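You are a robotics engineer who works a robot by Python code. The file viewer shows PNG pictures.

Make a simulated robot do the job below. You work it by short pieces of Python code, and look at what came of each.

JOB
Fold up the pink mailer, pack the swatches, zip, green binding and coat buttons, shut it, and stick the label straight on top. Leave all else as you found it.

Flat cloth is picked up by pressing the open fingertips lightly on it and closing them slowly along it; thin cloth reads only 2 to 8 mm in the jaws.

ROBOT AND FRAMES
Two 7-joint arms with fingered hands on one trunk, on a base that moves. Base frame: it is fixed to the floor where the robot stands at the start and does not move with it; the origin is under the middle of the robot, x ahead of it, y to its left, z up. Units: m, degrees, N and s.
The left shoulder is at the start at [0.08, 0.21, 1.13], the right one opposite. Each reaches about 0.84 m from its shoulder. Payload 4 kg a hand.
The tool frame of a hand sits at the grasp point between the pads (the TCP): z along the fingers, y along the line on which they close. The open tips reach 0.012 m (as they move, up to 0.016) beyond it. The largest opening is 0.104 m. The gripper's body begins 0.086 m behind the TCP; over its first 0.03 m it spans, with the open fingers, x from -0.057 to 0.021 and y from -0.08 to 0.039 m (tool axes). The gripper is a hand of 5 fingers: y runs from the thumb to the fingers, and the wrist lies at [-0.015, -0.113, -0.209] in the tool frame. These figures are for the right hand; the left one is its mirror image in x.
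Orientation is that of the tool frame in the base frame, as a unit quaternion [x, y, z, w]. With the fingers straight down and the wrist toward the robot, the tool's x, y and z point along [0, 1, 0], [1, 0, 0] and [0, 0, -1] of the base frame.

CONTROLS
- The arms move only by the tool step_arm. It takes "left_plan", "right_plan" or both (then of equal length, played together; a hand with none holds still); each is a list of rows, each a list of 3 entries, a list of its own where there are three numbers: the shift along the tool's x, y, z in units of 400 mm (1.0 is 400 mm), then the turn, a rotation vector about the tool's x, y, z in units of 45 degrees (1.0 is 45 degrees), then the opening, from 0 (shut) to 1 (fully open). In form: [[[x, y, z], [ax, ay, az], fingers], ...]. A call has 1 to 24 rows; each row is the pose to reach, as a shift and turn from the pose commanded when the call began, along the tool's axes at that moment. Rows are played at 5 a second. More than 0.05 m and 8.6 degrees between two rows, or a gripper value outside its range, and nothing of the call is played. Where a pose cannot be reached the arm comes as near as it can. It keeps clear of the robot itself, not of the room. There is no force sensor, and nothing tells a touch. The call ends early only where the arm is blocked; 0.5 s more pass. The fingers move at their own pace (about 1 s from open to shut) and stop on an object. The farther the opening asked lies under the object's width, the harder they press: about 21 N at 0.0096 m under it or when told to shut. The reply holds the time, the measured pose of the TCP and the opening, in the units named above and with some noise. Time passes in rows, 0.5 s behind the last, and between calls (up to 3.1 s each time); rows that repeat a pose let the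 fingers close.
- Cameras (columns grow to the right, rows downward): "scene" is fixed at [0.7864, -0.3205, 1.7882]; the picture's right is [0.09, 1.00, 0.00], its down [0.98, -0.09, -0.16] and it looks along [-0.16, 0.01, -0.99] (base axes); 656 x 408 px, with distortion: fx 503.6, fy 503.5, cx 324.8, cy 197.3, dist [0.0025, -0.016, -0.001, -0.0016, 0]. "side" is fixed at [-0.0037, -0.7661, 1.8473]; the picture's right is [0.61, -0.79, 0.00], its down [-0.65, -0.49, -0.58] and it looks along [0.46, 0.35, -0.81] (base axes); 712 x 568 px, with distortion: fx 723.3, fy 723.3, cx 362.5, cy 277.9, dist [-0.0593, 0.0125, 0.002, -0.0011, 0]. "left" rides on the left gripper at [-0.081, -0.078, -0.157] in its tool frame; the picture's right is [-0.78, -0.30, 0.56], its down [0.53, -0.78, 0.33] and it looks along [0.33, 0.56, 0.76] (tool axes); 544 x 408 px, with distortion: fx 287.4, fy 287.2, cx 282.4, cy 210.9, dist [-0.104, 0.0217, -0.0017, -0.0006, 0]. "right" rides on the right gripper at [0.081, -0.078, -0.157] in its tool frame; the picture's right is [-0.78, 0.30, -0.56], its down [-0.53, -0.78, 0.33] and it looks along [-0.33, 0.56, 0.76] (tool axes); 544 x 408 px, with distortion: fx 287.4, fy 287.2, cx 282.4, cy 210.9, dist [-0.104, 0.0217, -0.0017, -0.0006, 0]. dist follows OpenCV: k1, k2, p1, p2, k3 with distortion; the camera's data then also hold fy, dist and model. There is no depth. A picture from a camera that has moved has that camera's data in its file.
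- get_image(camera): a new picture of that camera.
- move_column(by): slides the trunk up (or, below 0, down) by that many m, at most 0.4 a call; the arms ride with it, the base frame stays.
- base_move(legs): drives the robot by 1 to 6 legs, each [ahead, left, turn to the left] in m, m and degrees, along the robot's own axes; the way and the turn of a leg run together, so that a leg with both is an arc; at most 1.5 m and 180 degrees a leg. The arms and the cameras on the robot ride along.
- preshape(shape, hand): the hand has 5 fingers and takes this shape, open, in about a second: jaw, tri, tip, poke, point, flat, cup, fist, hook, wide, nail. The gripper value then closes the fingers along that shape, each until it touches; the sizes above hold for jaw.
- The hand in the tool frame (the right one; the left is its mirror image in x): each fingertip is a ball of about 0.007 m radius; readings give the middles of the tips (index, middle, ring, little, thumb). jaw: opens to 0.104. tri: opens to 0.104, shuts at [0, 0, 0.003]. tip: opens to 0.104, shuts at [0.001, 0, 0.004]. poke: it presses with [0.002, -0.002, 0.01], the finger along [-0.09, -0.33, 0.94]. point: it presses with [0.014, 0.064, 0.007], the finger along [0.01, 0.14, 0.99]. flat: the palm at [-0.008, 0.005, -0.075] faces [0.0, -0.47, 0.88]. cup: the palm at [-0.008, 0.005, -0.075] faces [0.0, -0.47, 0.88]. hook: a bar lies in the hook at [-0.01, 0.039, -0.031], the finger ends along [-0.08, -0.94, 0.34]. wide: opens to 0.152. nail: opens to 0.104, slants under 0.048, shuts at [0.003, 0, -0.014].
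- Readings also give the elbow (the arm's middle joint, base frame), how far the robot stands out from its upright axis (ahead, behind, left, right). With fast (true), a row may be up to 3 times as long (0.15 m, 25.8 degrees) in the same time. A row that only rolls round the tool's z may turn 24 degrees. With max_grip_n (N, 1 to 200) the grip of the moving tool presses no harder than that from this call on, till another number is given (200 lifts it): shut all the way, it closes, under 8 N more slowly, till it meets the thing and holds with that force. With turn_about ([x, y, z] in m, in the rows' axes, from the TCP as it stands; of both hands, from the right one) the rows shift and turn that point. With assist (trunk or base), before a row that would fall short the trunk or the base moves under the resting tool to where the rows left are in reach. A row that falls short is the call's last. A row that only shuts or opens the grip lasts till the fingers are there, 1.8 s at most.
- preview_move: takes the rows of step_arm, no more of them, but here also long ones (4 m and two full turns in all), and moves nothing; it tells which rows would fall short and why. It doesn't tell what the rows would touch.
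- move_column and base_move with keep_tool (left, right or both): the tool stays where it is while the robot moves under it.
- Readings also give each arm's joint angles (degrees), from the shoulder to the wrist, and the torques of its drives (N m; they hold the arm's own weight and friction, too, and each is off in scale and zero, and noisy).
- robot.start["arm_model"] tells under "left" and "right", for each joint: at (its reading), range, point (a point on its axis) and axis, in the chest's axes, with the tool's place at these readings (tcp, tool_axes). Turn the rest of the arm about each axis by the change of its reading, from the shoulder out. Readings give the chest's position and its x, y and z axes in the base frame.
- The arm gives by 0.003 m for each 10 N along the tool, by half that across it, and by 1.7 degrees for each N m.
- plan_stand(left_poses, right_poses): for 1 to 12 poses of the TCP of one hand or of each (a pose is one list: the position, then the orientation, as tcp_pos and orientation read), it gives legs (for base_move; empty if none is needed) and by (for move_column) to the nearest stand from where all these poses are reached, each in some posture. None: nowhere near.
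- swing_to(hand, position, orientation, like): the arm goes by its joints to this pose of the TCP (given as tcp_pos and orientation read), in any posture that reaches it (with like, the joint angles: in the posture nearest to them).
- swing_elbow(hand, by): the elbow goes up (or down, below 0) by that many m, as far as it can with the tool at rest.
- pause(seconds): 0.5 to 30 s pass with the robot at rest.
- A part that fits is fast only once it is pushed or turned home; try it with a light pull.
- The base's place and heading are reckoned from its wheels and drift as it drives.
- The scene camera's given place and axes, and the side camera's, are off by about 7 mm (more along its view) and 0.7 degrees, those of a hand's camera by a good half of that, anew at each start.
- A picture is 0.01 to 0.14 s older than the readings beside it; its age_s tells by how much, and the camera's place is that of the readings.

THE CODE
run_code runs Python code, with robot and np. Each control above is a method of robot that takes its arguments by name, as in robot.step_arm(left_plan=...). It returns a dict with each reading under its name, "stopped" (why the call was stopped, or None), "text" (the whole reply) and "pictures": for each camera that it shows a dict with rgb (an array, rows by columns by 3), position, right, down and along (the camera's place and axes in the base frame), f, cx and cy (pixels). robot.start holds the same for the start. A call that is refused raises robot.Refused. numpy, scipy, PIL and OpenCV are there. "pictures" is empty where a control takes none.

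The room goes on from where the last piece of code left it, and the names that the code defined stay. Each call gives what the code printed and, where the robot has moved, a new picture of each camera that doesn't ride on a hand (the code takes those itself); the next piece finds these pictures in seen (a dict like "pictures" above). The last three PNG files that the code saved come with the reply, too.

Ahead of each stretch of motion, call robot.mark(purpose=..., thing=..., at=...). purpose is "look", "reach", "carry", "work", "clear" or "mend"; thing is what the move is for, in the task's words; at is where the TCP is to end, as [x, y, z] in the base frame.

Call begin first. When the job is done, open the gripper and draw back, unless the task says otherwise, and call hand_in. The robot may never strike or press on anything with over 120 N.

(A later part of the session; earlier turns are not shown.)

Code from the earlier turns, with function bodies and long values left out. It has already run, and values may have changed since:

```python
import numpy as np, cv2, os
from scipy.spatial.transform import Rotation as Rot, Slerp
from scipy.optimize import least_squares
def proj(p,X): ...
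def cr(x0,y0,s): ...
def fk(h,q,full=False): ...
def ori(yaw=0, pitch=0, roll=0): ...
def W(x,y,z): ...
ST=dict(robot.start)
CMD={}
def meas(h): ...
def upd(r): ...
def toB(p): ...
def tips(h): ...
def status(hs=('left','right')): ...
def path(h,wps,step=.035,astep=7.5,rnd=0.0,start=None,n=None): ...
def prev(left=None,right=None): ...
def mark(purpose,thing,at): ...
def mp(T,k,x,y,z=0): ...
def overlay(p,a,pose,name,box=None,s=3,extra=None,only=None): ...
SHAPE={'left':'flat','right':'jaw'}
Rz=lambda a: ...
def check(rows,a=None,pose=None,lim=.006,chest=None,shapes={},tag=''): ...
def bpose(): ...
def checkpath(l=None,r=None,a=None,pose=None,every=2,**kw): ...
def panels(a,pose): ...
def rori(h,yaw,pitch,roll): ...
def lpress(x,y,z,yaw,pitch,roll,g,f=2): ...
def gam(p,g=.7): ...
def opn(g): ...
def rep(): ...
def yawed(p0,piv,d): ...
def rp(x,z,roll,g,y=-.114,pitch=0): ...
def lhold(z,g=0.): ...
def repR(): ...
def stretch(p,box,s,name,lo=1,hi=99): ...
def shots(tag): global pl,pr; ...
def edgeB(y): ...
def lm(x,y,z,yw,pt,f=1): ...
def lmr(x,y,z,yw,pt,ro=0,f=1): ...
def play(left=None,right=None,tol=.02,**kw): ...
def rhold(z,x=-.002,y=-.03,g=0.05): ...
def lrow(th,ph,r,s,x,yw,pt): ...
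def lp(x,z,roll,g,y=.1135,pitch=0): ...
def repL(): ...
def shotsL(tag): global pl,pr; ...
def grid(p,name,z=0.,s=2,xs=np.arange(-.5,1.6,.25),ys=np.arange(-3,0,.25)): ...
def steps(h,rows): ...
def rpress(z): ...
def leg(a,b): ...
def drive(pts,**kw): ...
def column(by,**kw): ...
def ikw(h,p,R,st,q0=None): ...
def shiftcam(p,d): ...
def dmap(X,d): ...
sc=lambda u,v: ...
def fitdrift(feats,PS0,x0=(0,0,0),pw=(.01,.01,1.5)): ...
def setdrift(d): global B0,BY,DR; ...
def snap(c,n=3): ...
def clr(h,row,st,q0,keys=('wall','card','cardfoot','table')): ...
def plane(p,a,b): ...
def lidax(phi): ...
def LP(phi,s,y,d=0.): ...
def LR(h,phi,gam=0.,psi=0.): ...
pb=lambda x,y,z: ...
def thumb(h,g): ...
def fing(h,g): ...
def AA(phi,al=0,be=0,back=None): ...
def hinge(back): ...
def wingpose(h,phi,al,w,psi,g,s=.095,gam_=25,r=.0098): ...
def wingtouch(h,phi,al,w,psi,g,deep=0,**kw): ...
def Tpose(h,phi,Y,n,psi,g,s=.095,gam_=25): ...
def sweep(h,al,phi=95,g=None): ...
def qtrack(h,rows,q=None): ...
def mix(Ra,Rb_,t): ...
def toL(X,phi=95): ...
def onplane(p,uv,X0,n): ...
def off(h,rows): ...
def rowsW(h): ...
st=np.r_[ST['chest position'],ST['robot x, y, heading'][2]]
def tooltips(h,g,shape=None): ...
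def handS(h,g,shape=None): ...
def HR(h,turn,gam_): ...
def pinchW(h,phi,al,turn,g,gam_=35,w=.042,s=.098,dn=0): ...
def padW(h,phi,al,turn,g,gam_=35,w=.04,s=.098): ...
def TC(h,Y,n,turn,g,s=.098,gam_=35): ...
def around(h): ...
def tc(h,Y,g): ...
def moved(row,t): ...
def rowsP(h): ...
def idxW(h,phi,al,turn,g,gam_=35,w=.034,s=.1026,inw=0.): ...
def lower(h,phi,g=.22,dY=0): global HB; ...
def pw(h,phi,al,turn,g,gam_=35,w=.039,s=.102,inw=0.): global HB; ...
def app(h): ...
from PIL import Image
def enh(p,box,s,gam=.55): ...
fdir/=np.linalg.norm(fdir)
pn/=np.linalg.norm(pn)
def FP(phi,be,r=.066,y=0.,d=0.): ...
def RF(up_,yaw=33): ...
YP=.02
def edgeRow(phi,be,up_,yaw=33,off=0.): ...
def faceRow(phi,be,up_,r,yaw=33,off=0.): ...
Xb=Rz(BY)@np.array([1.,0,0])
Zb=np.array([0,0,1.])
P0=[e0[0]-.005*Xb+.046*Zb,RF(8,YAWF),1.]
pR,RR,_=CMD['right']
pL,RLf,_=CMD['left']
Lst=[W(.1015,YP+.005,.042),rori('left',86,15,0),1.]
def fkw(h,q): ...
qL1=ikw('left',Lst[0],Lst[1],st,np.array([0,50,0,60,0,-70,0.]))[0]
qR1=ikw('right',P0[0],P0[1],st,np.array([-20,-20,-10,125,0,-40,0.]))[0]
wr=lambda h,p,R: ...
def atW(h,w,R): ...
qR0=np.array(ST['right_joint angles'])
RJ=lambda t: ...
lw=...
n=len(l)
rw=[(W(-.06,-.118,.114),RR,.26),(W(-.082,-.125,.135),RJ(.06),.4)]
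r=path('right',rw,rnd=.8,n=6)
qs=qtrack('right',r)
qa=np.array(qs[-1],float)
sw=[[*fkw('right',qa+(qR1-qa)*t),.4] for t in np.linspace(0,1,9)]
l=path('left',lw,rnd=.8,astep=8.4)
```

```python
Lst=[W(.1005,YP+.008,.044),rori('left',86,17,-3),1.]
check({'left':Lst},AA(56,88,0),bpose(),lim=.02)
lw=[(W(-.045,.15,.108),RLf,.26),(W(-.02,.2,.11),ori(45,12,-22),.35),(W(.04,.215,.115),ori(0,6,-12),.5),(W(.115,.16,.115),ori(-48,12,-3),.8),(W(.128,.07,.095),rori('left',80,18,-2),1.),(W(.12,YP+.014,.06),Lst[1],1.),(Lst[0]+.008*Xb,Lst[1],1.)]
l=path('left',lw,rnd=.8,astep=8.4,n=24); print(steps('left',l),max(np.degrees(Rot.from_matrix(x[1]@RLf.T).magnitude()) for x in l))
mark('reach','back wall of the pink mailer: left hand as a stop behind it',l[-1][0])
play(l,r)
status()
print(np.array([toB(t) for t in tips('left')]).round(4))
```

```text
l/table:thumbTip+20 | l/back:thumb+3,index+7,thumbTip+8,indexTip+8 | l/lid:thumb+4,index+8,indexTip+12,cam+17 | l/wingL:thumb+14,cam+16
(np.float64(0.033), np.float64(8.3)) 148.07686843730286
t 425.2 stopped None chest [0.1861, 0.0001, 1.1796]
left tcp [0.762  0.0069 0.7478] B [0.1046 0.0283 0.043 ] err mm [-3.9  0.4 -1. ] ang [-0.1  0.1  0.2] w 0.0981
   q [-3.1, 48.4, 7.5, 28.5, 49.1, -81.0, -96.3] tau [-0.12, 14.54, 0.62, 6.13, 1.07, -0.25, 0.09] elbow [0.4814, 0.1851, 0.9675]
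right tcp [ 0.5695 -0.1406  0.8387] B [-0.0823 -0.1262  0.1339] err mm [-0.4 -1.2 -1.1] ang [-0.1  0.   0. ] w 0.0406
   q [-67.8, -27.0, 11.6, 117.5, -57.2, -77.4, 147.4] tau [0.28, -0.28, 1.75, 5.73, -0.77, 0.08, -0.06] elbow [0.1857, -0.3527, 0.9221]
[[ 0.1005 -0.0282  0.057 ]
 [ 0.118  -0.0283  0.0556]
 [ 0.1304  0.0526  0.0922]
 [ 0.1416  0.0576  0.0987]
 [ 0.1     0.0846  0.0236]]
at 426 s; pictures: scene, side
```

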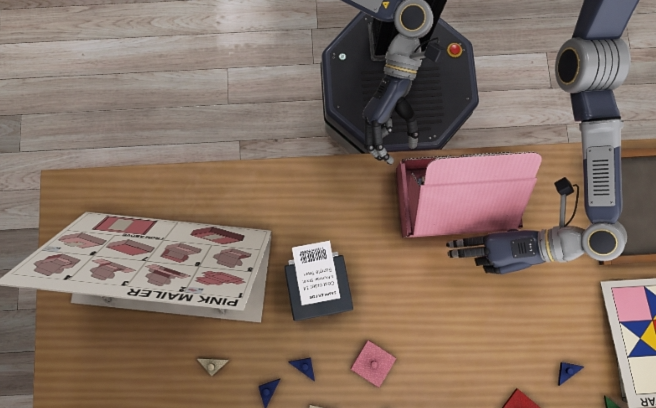

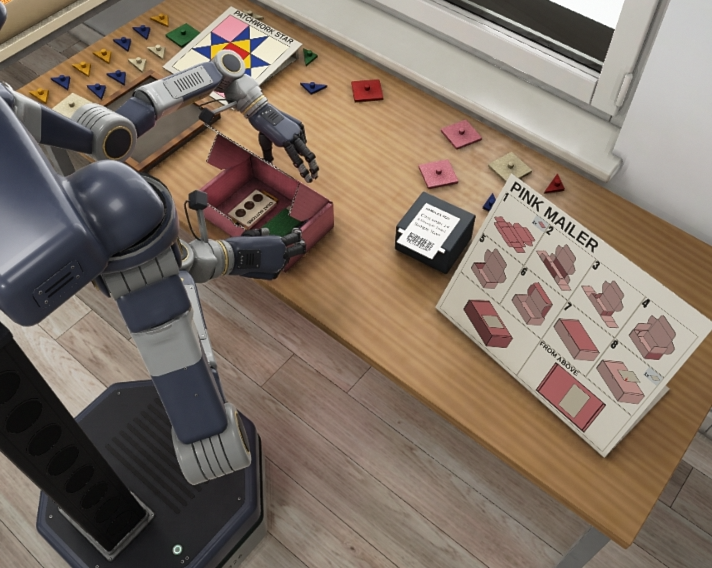

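```python
mark('reach','front flap of the pink mailer',P0[0])
r_=robot.swing_to(hand='right',position=P0[0].tolist(),orientation=Rot.from_matrix(P0[1]).as_quat().tolist(),like=[float(x) for x in qR1]); upd(r_); print(r_['stopped'])
CMD['right']=[P0[0].copy(),P0[1].copy(),CMD['right'][2]]
status()
assert np.linalg.norm(meas('right')[0]-P0[0])<.006
r_=robot.preshape(shape='flat',hand='right'); upd(r_); SHAPE['right']='flat'; CMD['right'][2]=1.
status()
p,R=meas('right'); print(((tips('right')-p)@R).round(4)); print(np.array([toB(t) for t in tips('right')]).round(4)); print(np.array([toB(t) for t in tips('left')]).round(4))
Ps=snap('scene',6); Pd=snap('side',6); Pl=snap('left',4); Pr=snap('right',4)
overlay(Pr,AA(56.2,88,-1),bpose(),'r.png',None,2,only=['lid','flap','wing','rib','front','back'],extra=tips('right'))
overlay(Pl,AA(56.2,88,-1),bpose(),'l.png',None,2,only=['lid','flap','wing','rib','front','back'],extra=tips('left'))
overlay(Ps,AA(56.2,88,-1),bpose(),'s.png',(380,90,600,280),6,only=['lid','flap','rib','front','back'],extra=np.r_[tips('left'),tips('right')])
```

```text
None
t 430.1 stopped None chest [0.1861, 0.0002, 1.1794]
left tcp [0.762  0.007  0.7479] B [0.1046 0.0284 0.0431] err mm [-3.9  0.5 -0.9] ang [-0.1  0.1  0.3] w 0.0981
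   q [-3.1, 48.4, 7.6, 28.6, 49.1, -81.0, -96.2] tau [-0.25, 15.43, 0.47, 5.72, 1.07, -0.24, 0.03] elbow [0.4812, 0.1828, 0.9662]
right tcp [ 0.5541 -0.0133  0.9339] B [-0.1024  0.0004  0.2291] err mm [-0.1  0.6 -1. ] ang [-0.2  0.2 -0.1] w 0.0406
   q [-23.8, -19.7, -8.5, 133.9, 1.9, -43.1, -10.0] tau [-0.21, 1.34, -0.42, 6.2, 0.14, 1.01, 0.05] elbow [0.1461, -0.2569, 0.9052]
t 431.5 stopped None chest [0.1861, 0.0003, 1.1794]
left tcp [0.7621 0.007  0.748 ] B [0.1047 0.0284 0.0432] err mm [-3.8  0.5 -0.8] ang [-0.1  0.1  0.3] w 0.0981
   q [-3.1, 48.4, 7.6, 28.6, 49.1, -81.0, -96.2] tau [-0.24, 14.97, 0.49, 5.78, 1.07, -0.24, 0.04] elbow [0.4812, 0.1828, 0.9662]
right tcp [ 0.5541 -0.0131  0.934 ] B [-0.1024  0.0006  0.2292] err mm [-0.1  0.8 -0.9] ang [-0.1  0.1 -0.1] w 0.0962
   q [-23.8, -19.7, -8.5, 133.9, 1.9, -43.1, -9.9] tau [0.33, 0.97, -0.12, 6.44, 0.16, 1.21, 0.06] elbow [0.1438, -0.26, 0.9023]
[[ 0.0112  0.0912 -0.019 ]
 [-0.0099  0.1038 -0.0163]
 [-0.0329  0.0891 -0.0151]
 [-0.0563  0.0673 -0.0279]
 [ 0.0451  0.0533 -0.0458]]
[[-0.0596  0.0519  0.2951]
 [-0.0379  0.042   0.3017]
 [-0.0334  0.0161  0.2944]
 [-0.0402 -0.0176  0.2946]
 [-0.117   0.0523  0.2931]]
[[ 0.1007 -0.0281  0.0572]
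 [ 0.1182 -0.0282  0.0558]
 [ 0.1305  0.0528  0.0924]
 [ 0.1417  0.0578  0.0988]
 [ 0.0999  0.0847  0.0238]]
at 444 s; pictures: scene, side, r.png, l.png, s.png
```

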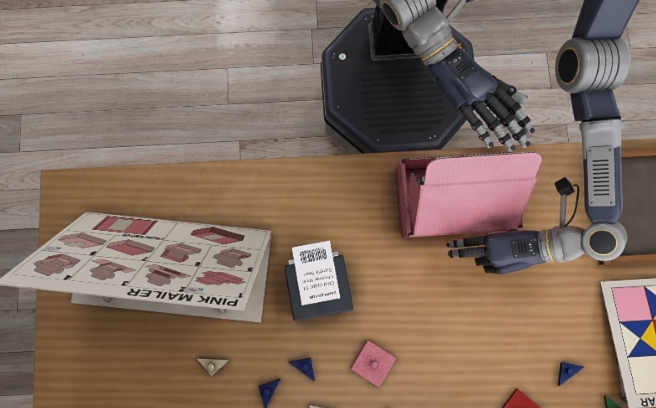

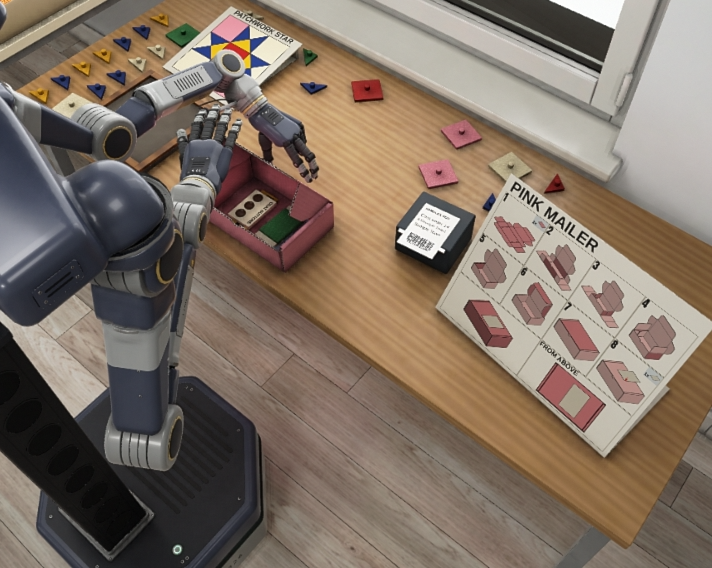

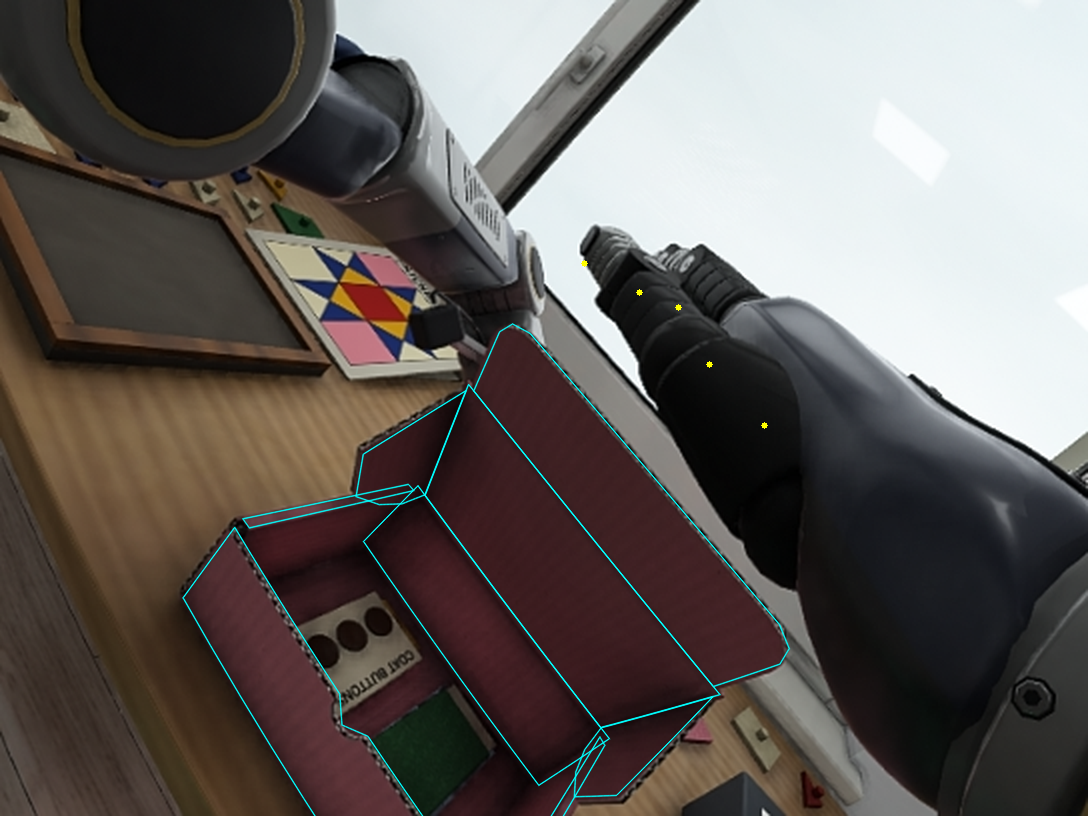

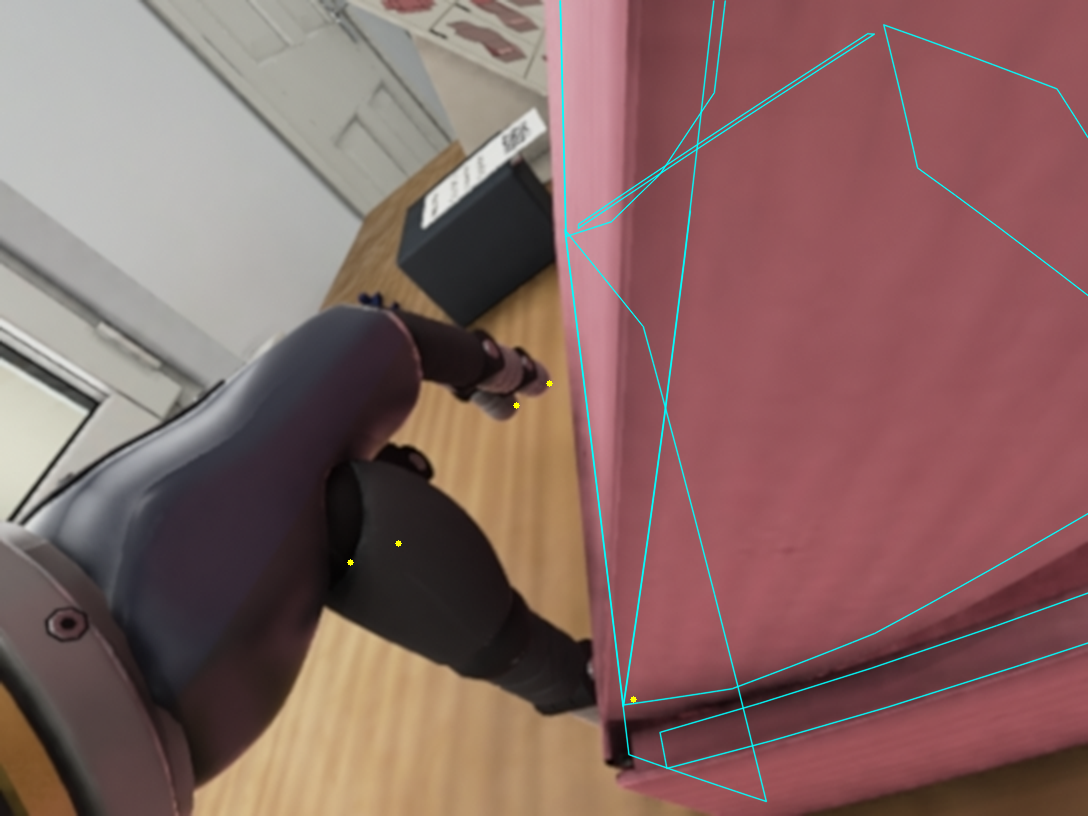

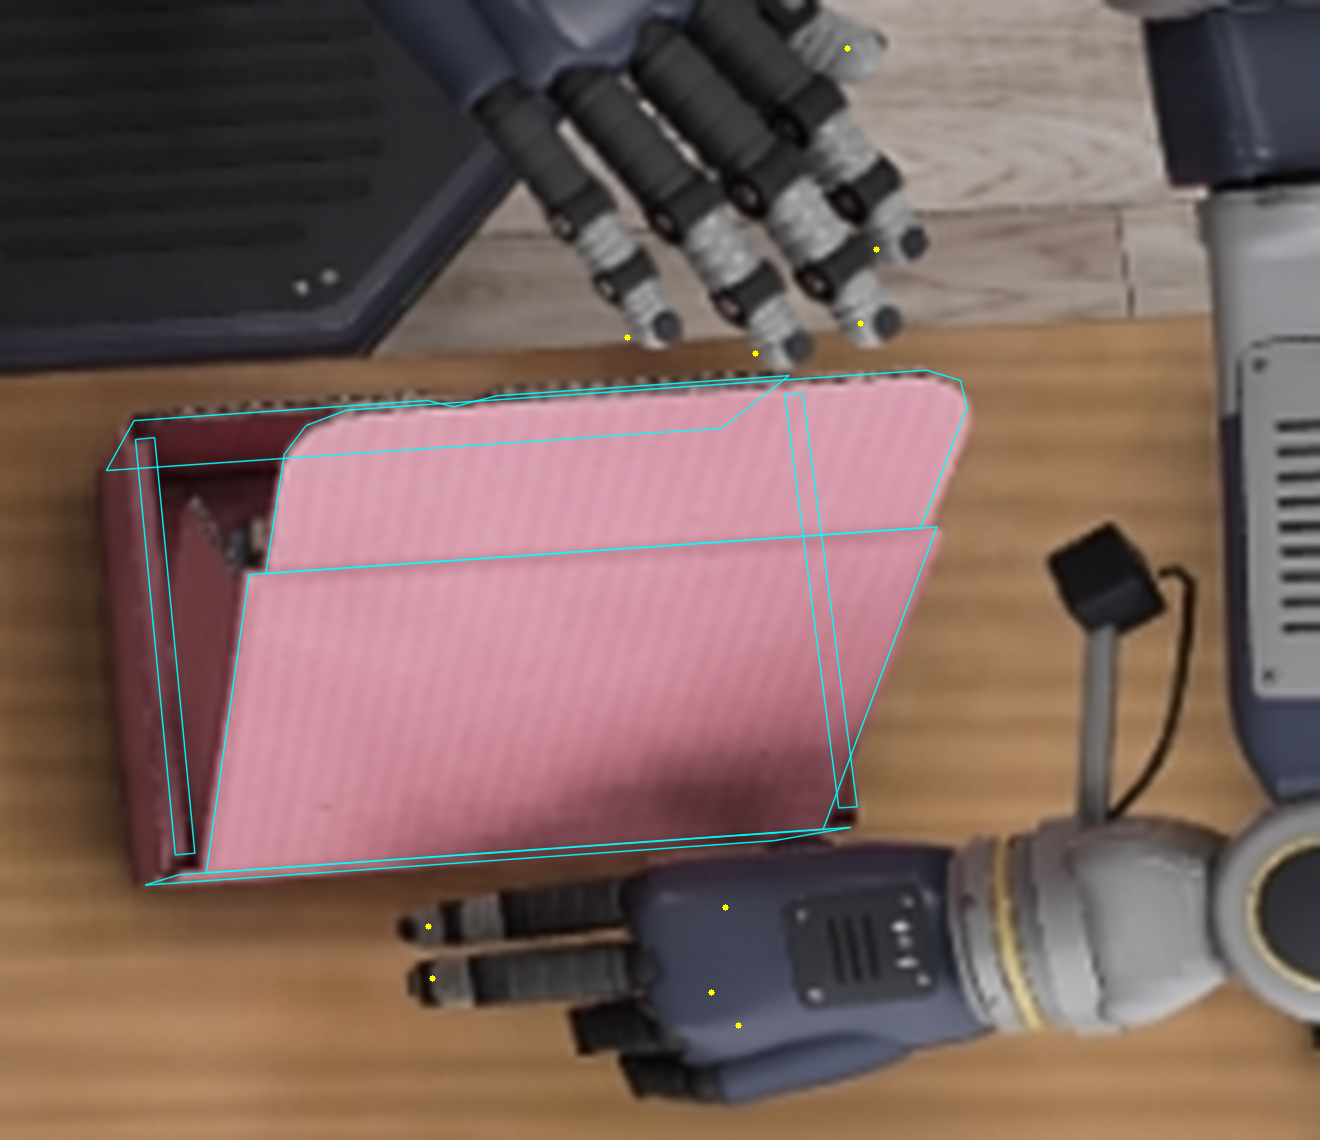

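```python
t_=robot.preview_move(right_plan=[[[0,0,0],[0,0,0],1]])['text']; print(t_)
import re,ast
T_=np.array(ast.literal_eval(re.search(r'(\[\[.*\]\])',t_).group(1))); p,R=meas('right'); print(((T_-p)@R).round(4))
Ps=snap('scene',8); Pd=snap('side',8)
overlay(Ps,AA(56.2,88,-1),bpose(),'s.png',(450,85,550,175),10,only=['flap'],extra=T_)
overlay(Pd,AA(56.2,88,-1),bpose(),'d.png',(165,85,265,185),10,only=['flap'],extra=T_)
```

```text
every row is in reach
right fingertips at the last pose, as now bent (base frame): [[0.599, 0.036, 1.009], [0.621, 0.025, 1.011], [0.625, 0.001, 1.013], [0.616, -0.032, 1.011], [0.545, 0.036, 1.002]]
[[ 0.0099  0.0962 -0.0265]
 [-0.0115  0.1065 -0.0198]
 [-0.0338  0.0984 -0.0255]
 [-0.0561  0.0749 -0.0368]
 [ 0.0402  0.0565 -0.0481]]
at 456 s; pictures: scene, side, s.png, d.png
```

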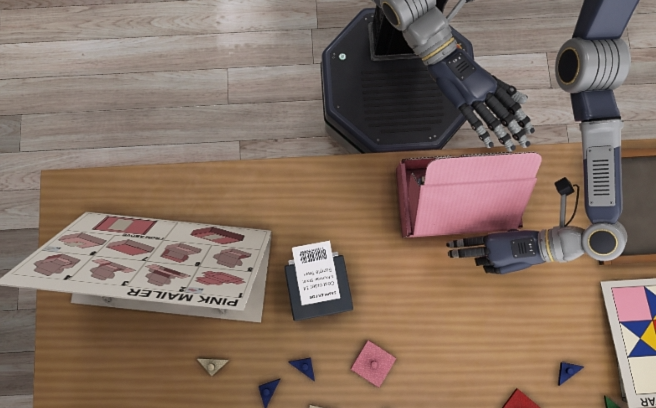

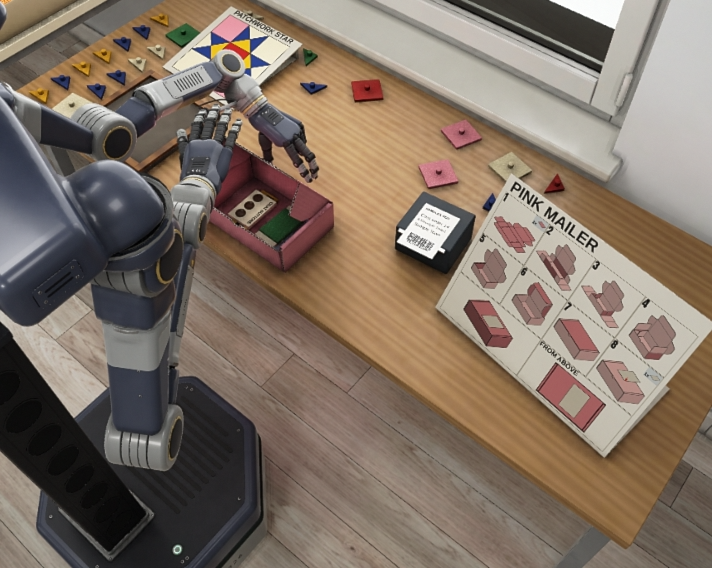

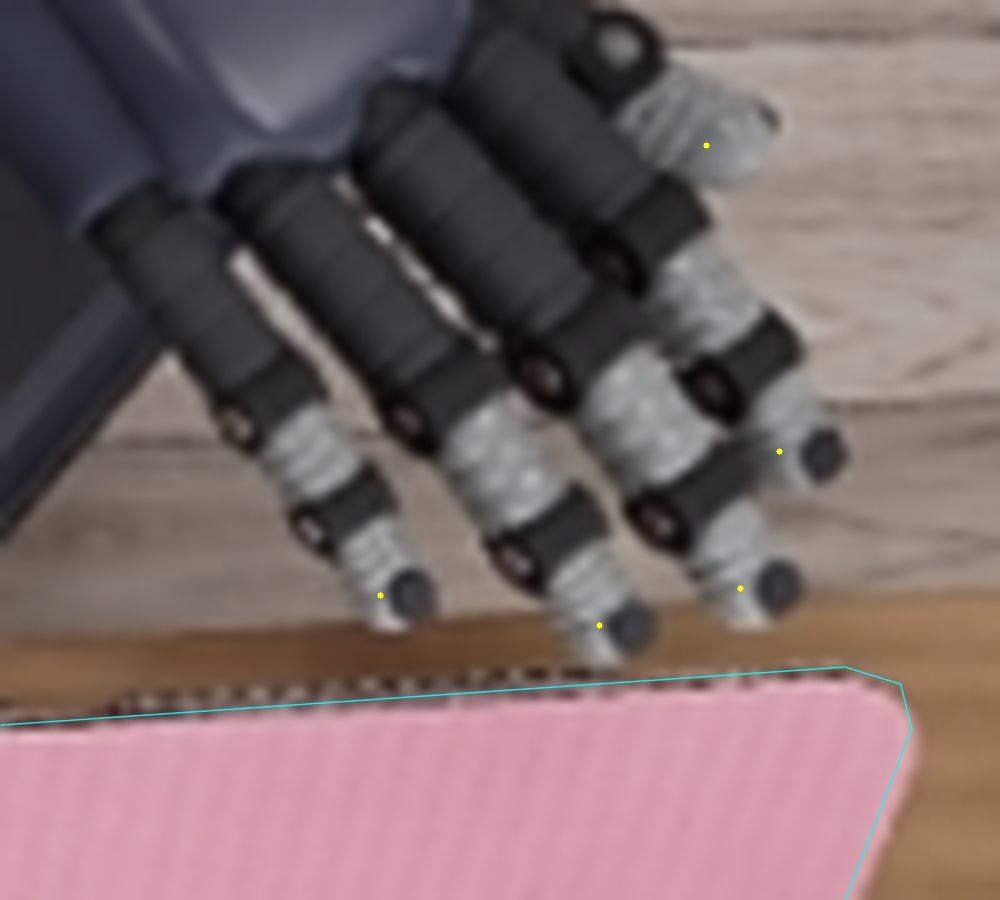

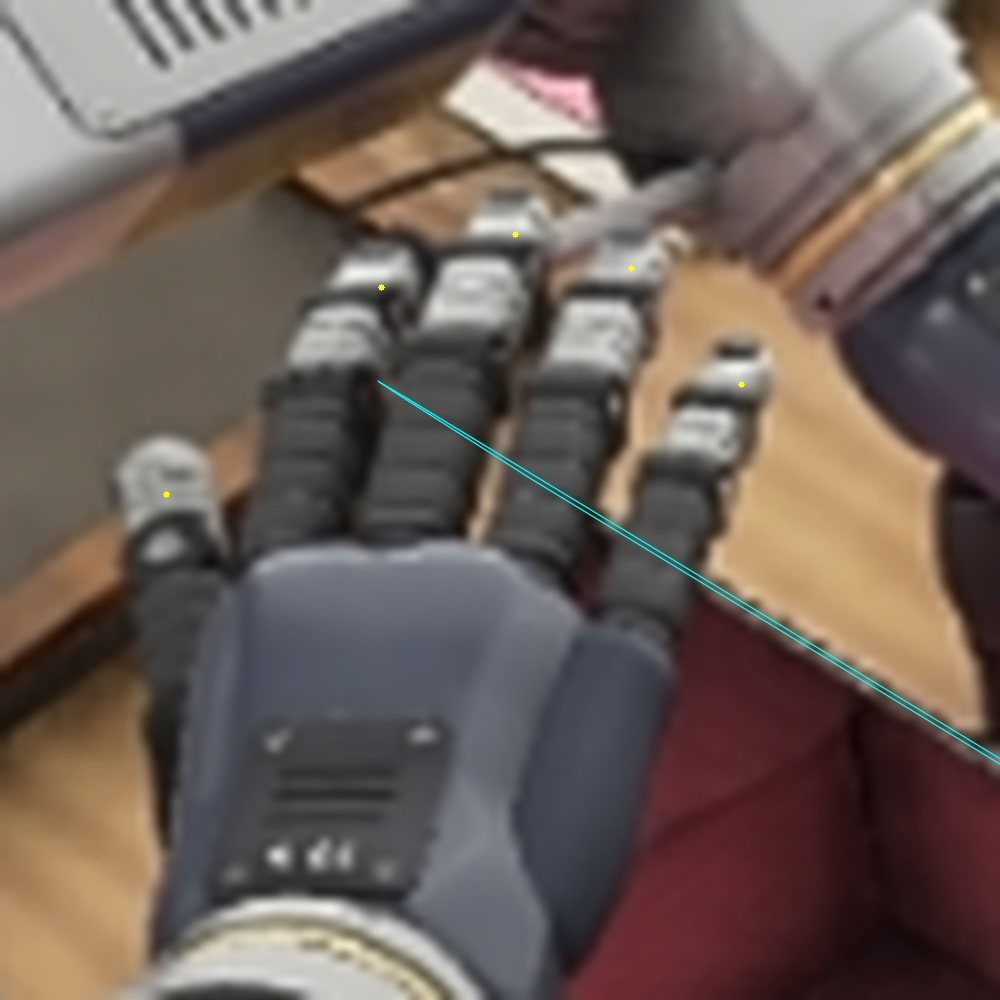

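```python
FL=np.array([[0.0099,0.0962,-0.0265],[-0.0115,0.1065,-0.0198],[-0.0338,0.0984,-0.0255],[-0.0561,0.0749,-0.0368],[0.0402,0.0565,-0.0481]])
CE=(FL[1]+FL[2])/2-.009*fdir+.0072*pn
YP=.024; YAWF=28
def edgeRow(phi,be,up_,yaw=YAWF,off=0.):
    R=RF(up_,yaw); return [FP(phi,be,.066,YP,.0014)-R@(CE+off*pn)+np.array([0,0,.001]),R,1.]
e0=edgeRow(56.2,-1,4)
pre=[e0[0]+.009*Xb+.010*Zb,e0[1],1.]
r=path('right',[(e0[0]+.008*Xb+.028*Zb,RF(5,30),1),pre],rnd=.5,n=3)+[e0,edgeRow(54.5,4,6),edgeRow(53,10,9),edgeRow(51.5,17,12),edgeRow(50,24,16)]
Lst=[CMD['left'][0]-.009*Xb,Rz(-1)@CMD['left'][1],1.]
l=path('left',[Lst],n=3)
print(steps('right',r),qtrack('right',r))
for x in r: print(toB(x[0]).round(4))
check({'right':r[2],'left':Lst},AA(56.2,88,-1),bpose(),lim=.012); check({'right':r[3]},AA(56.2,88,-1),bpose(),lim=.008)
mark('work','front flap of the pink mailer: fold it down',r[-1][0])
play(l,r)
status()
def views(phi,be):
    global Ps,Pd,Pl,Pr
    Ps=snap('scene',6); Pd=snap('side',6); Pl=snap('left',3); Pr=snap('right',4)
    a=AA(phi,88,be); on=['lid','flap','wing','rib','front','back']
    overlay(Pr,a,bpose(),'r.png',None,2,only=on,extra=tips('right')[:4])
    overlay(Ps,a,bpose(),'s.png',(380,90,580,270),6,only=['lid','flap','rib','front','back'],extra=np.r_[tips('left')[[0,4]],tips('right')[:4]])
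    overlay(Pd,a,bpose(),'d.png',(160,90,350,290),5,only=['lid','flap','rib','front'])
    print(np.array([toB(t) for t in tips('right')[:4]]).round(4))
views(50,24)
```

```text
(np.float64(0.015), np.float64(4.0)) [[-22, -19, -13, 131, -6, -43, -2], [-20, -19, -17, 129, -14, -43, 5], [-19, -19, -19, 127, -18, -41, 10], [-19, -22, -20, 126, -20, -38, 11], [-18, -26, -21, 125, -25, -31, 13], [-14, -30, -24, 122, -31, -22, 16], [-8, -35, -26, 119, -36, -12, 17], [0, -39, -28, 114, -39, 0, 14]]
[-0.0992  0.0055  0.219 ]
[-0.0969  0.0094  0.2063]
[-0.0955  0.0108  0.1912]
[-0.1045  0.0108  0.1812]
[-0.112   0.0108  0.172 ]
[-0.1177  0.0108  0.1606]
[-0.1232  0.0108  0.1476]
[-0.1258  0.0108  0.133 ]
 r/flap:littleTip+9,indexTip+10,little+10,middle+10 | l/back:thumb+3,index+5,indexTip+6,thumbTip+8 | l/lid:thumb+4,index+6,indexTip+11 | hands thumbTip-forearm 91
 r/flap:littleTip-0,middleTip+1,middle+2,ring+2
t 459.1 stopped None chest [0.1851, -0.0001, 1.179]
left tcp [0.7557 0.0086 0.7484] B [0.0983 0.0297 0.0436] err mm [-1.2  1.8 -0.4] ang [-0.1  0.2  0.2] w 0.0981
   q [-3.2, 47.2, 7.4, 30.4, 49.1, -82.2, -96.1] tau [-0.23, 15.29, 0.51, 5.49, 1.07, -0.18, 0.02] elbow [0.4747, 0.1828, 0.9599]
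right tcp [ 0.5304 -0.0012  0.8382] B [-0.1265  0.0117  0.1334] err mm [-0.7  0.9  0.4] ang [ 0.1 -0.2  0. ] w 0.0962
   q [0.8, -39.5, -28.2, 114.1, -45.1, 1.2, 19.5] tau [-0.03, -1.18, -0.88, 5.26, 0.21, 0.41, 0.1] elbow [0.0506, -0.2113, 0.9577]
[[-0.0885  0.0552  0.215 ]
 [-0.0691  0.042   0.2219]
 [-0.0677  0.0175  0.2219]
 [-0.0788 -0.0137  0.2172]]
at 471 s; pictures: scene, side, r.png, s.png, d.png
```

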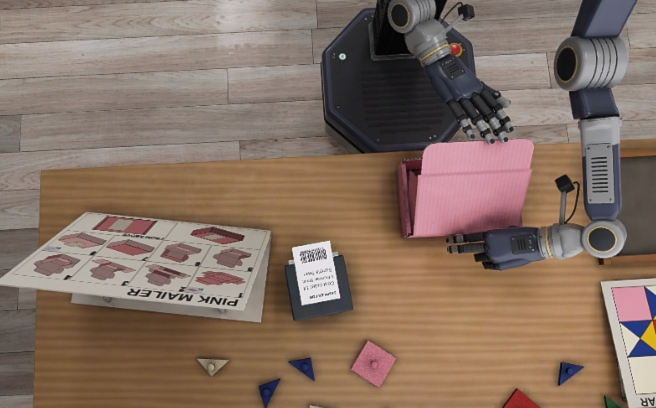

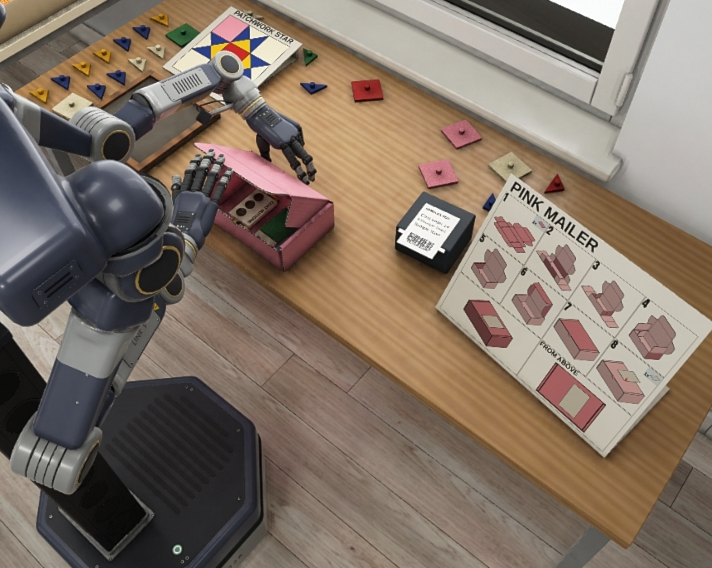

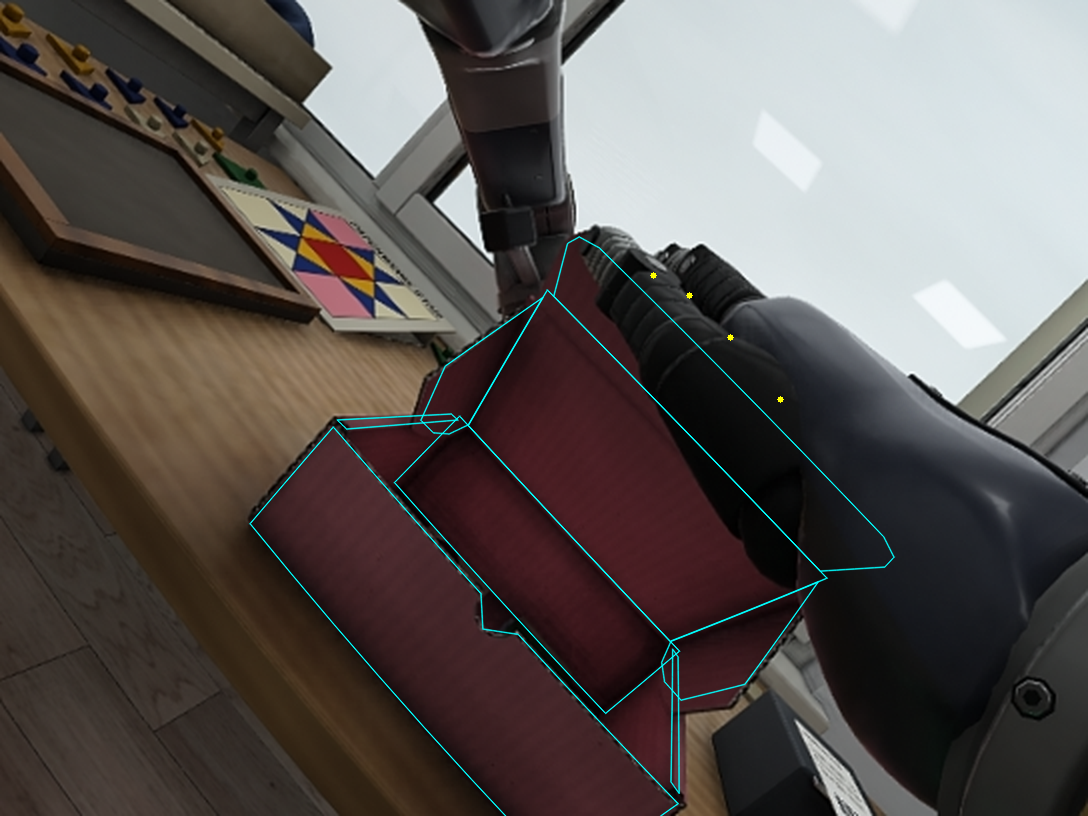

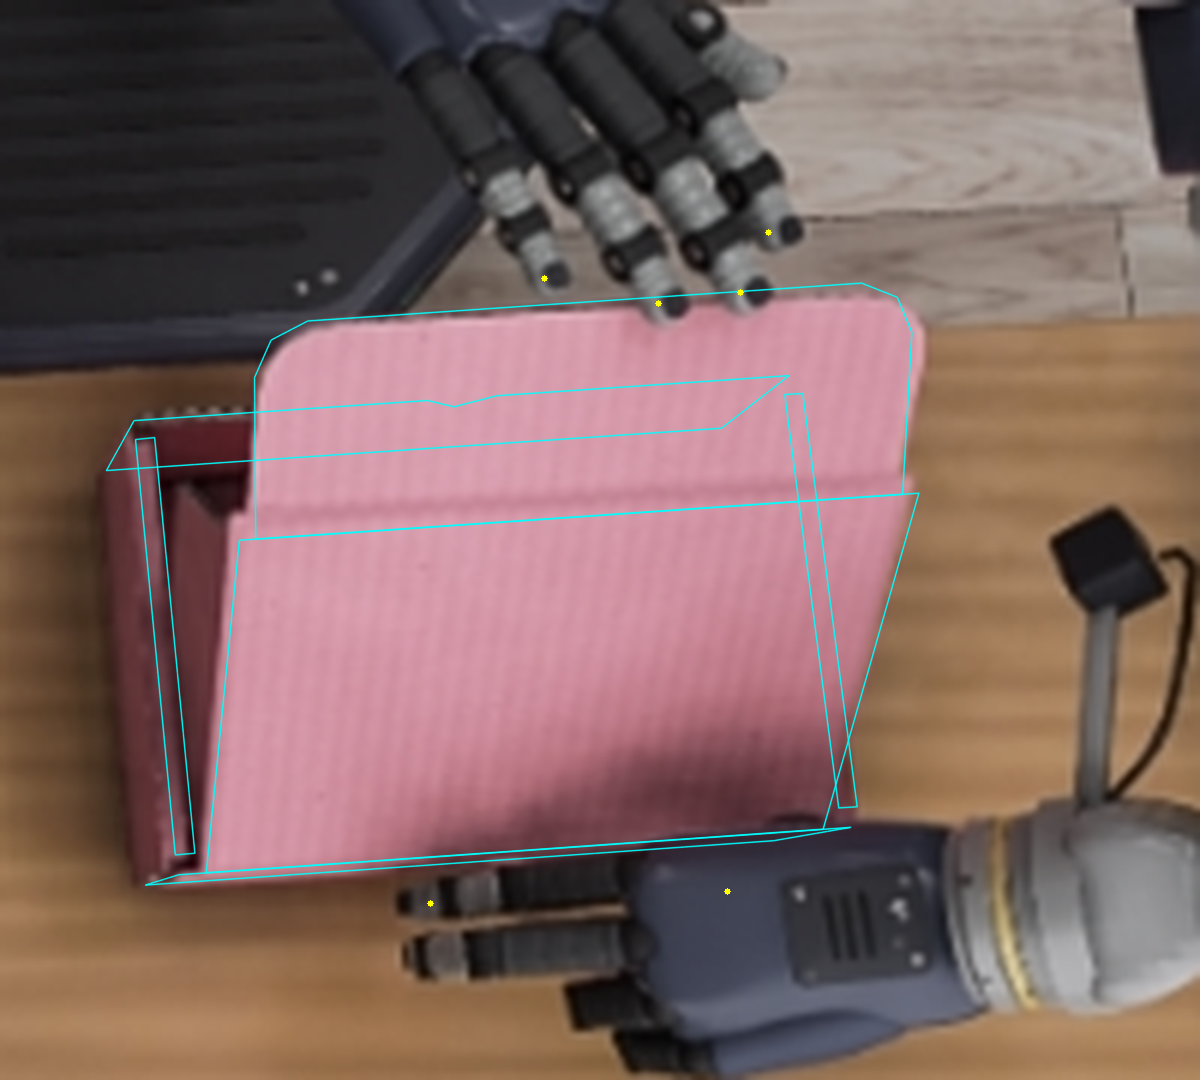

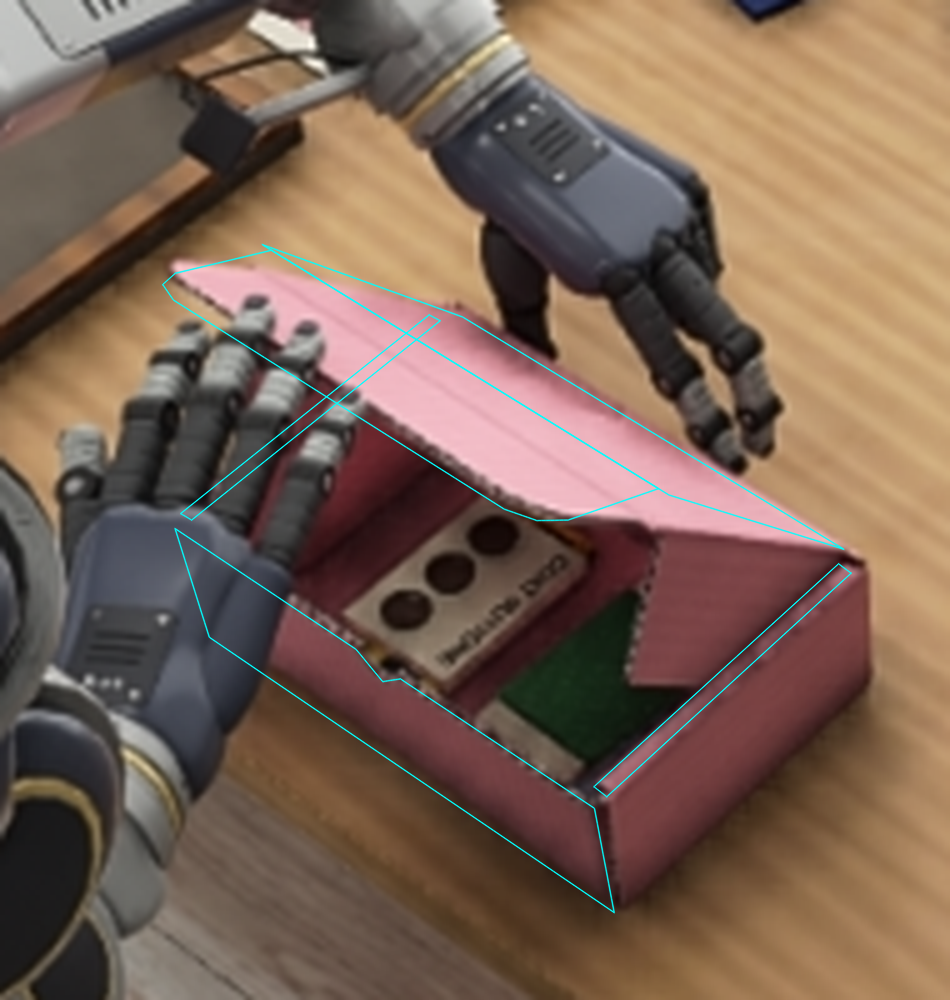

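```python
S=cr(380,90,6); D=cr(160,90,5)
Image.fromarray(enh(Ps,(410,125,545,195),10,.9)).save('s.png')
Image.fromarray(enh(Pd,(185,130,305,240),10,.8)).save('d.png')
Image.fromarray(enh(Pl,(0,0,544,408),2,.7)).save('l.png')
p,R=meas('right'); print(((tips('right')-p)@R-FL).round(4))
```

```text
[[ 0.0008 -0.0001  0.0009]
 [ 0.0009  0.0007 -0.0012]
 [ 0.0009 -0.0005 -0.0001]
 [ 0.0013  0.0001  0.0006]
 [ 0.0014  0.0004  0.0008]]
at 471 s; pictures: s.png, d.png, l.png
```

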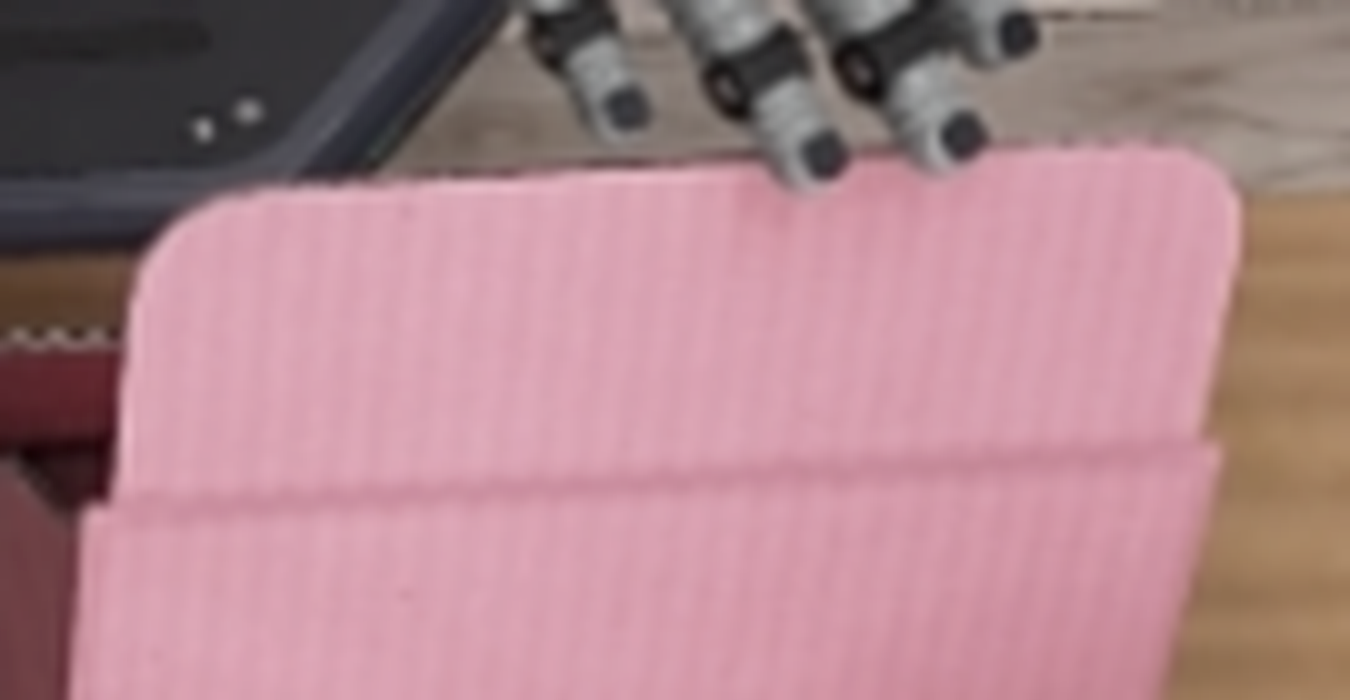

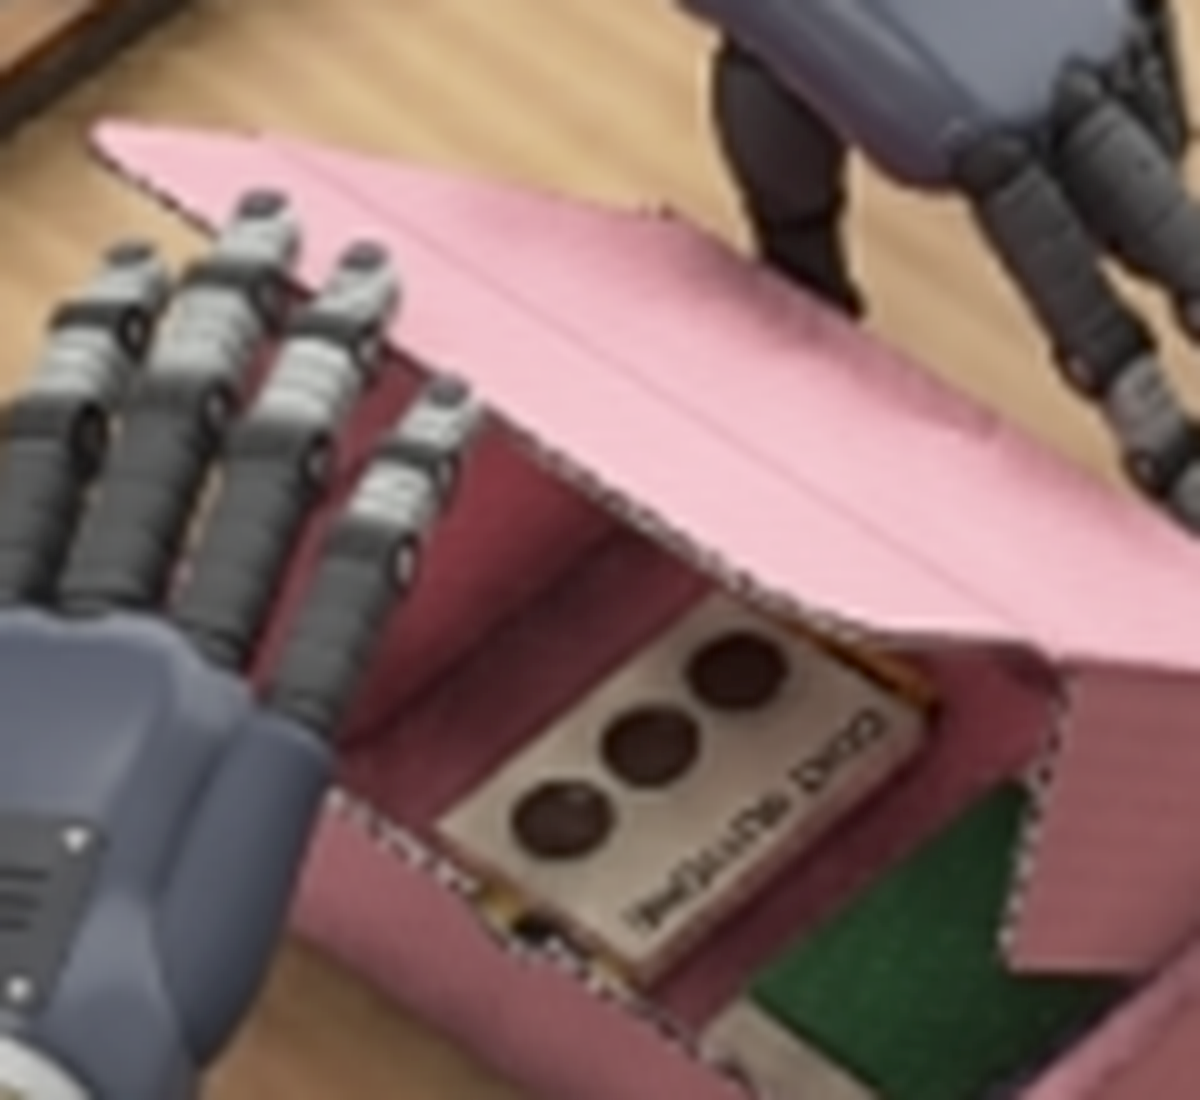

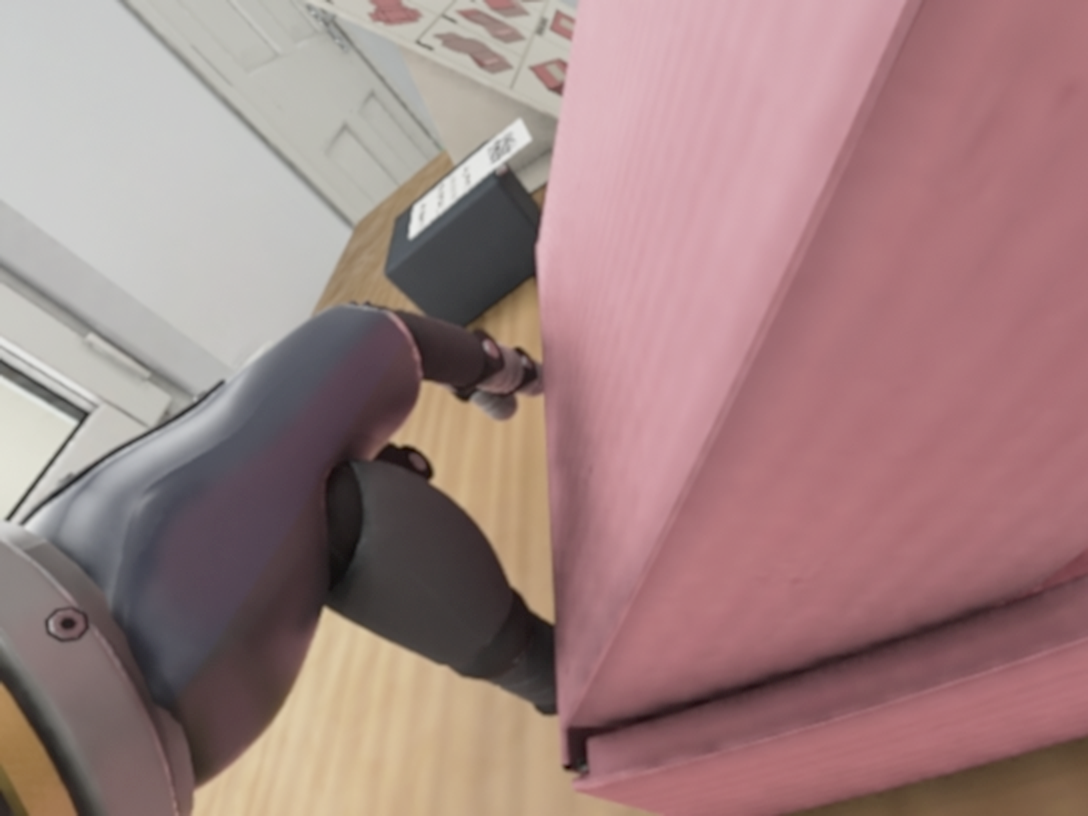

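```python
def fitL(pts,lines,x0,free=(0,1,2,3,4),ph=None):
    # x: phi,beta,dx mm,dy mm,dyaw ; pts:(p,uv,(panel,x,y)); lines:(p,uv,panel,x) along y
    def un(x):
        v=np.array(x0,float); v[list(free)]=x; pose=bpose().copy(); pose[0]+=v[2]/1000; pose[1]+=v[3]/1000; pose[5]+=v[4]; return AA(v[0],88,v[1]),pose,v
    def f(x):
        a,pose,v=un(x); T,P=panels(a,pose); o=[]
        for p,uv,m in pts: o+=list(proj(p,mp(T,*m))[0]-uv)
        for p,uv,k,xx,zz in lines:
            c=proj(p,np.array([mp(T,k,xx,y,zz) for y in np.linspace(-.1,.1,41)])); i=min(np.argmin(np.linalg.norm(c-uv,axis=1)),39); d=c[i+1]-c[i]; d/=np.linalg.norm(d); e=np.array(uv)-c[i]; o.append(d[0]*e[1]-d[1]*e[0])
        return np.r_[o,.02*(x-np.array(x0,float)[list(free)])]
    s=least_squares(f,np.array(x0,float)[list(free)],loss='soft_l1'); a,pose,v=un(s.x); print('phi,beta,dx,dy,dyaw',v.round(1),'res',s.fun[:-len(free)].round(1)); return a,pose,v
S=cr(410,125,10); D=cr(185,130,10); S6=cr(380,90,6); D5=cr(160,90,5)
pts=[(Ps,S(82,512),('lid',.29,-.104)),(Ps,S(1222,442),('lid',.29,.104)),(Pd,D(1060,662),('lid',.29,-.104)),(Pd,D(265,135),('lid',.29,.104)),
(Ps,S6(138,886),('base',.076,-.119)),(Ps,S6(206,872),('lid',.147,-.104)),(Pd,D5(872,684),('base',.076,-.117)),(Pd,D5(620,905),('base',-.076,-.117))]
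lines=[(Ps,S(400,186),'flap',.356,-.0014),(Ps,S(600,174),'flap',.356,-.0014),(Ps,S(1080,147),'flap',.356,-.0014),(Pd,D(200,222),'flap',.356,0),(Pd,D(560,470),'flap',.356,0),(Pd,D(800,612),'flap',.356,0)]
a1,p1,v=fitL(pts,lines,[45,7,0,0,0]); print(toB(FP(v[0],v[1],.066,.03,.0014)))
```

```text
phi,beta,dx,dy,dyaw [44.2  1.8  3.3  0.8 -0.9] res [ 0.9 -0.  -1.   1.  -0.8 -1.  -0.8  0.4 -1.6  0.5 -0.2  0.8  0.1 -0.6 -0.2  1.4  0.6  0.4  0.2  0.  -1.1  0.2]
[-0.0719  0.03    0.2162]
at 471 s; pictures: none, as the robot has not moved
```

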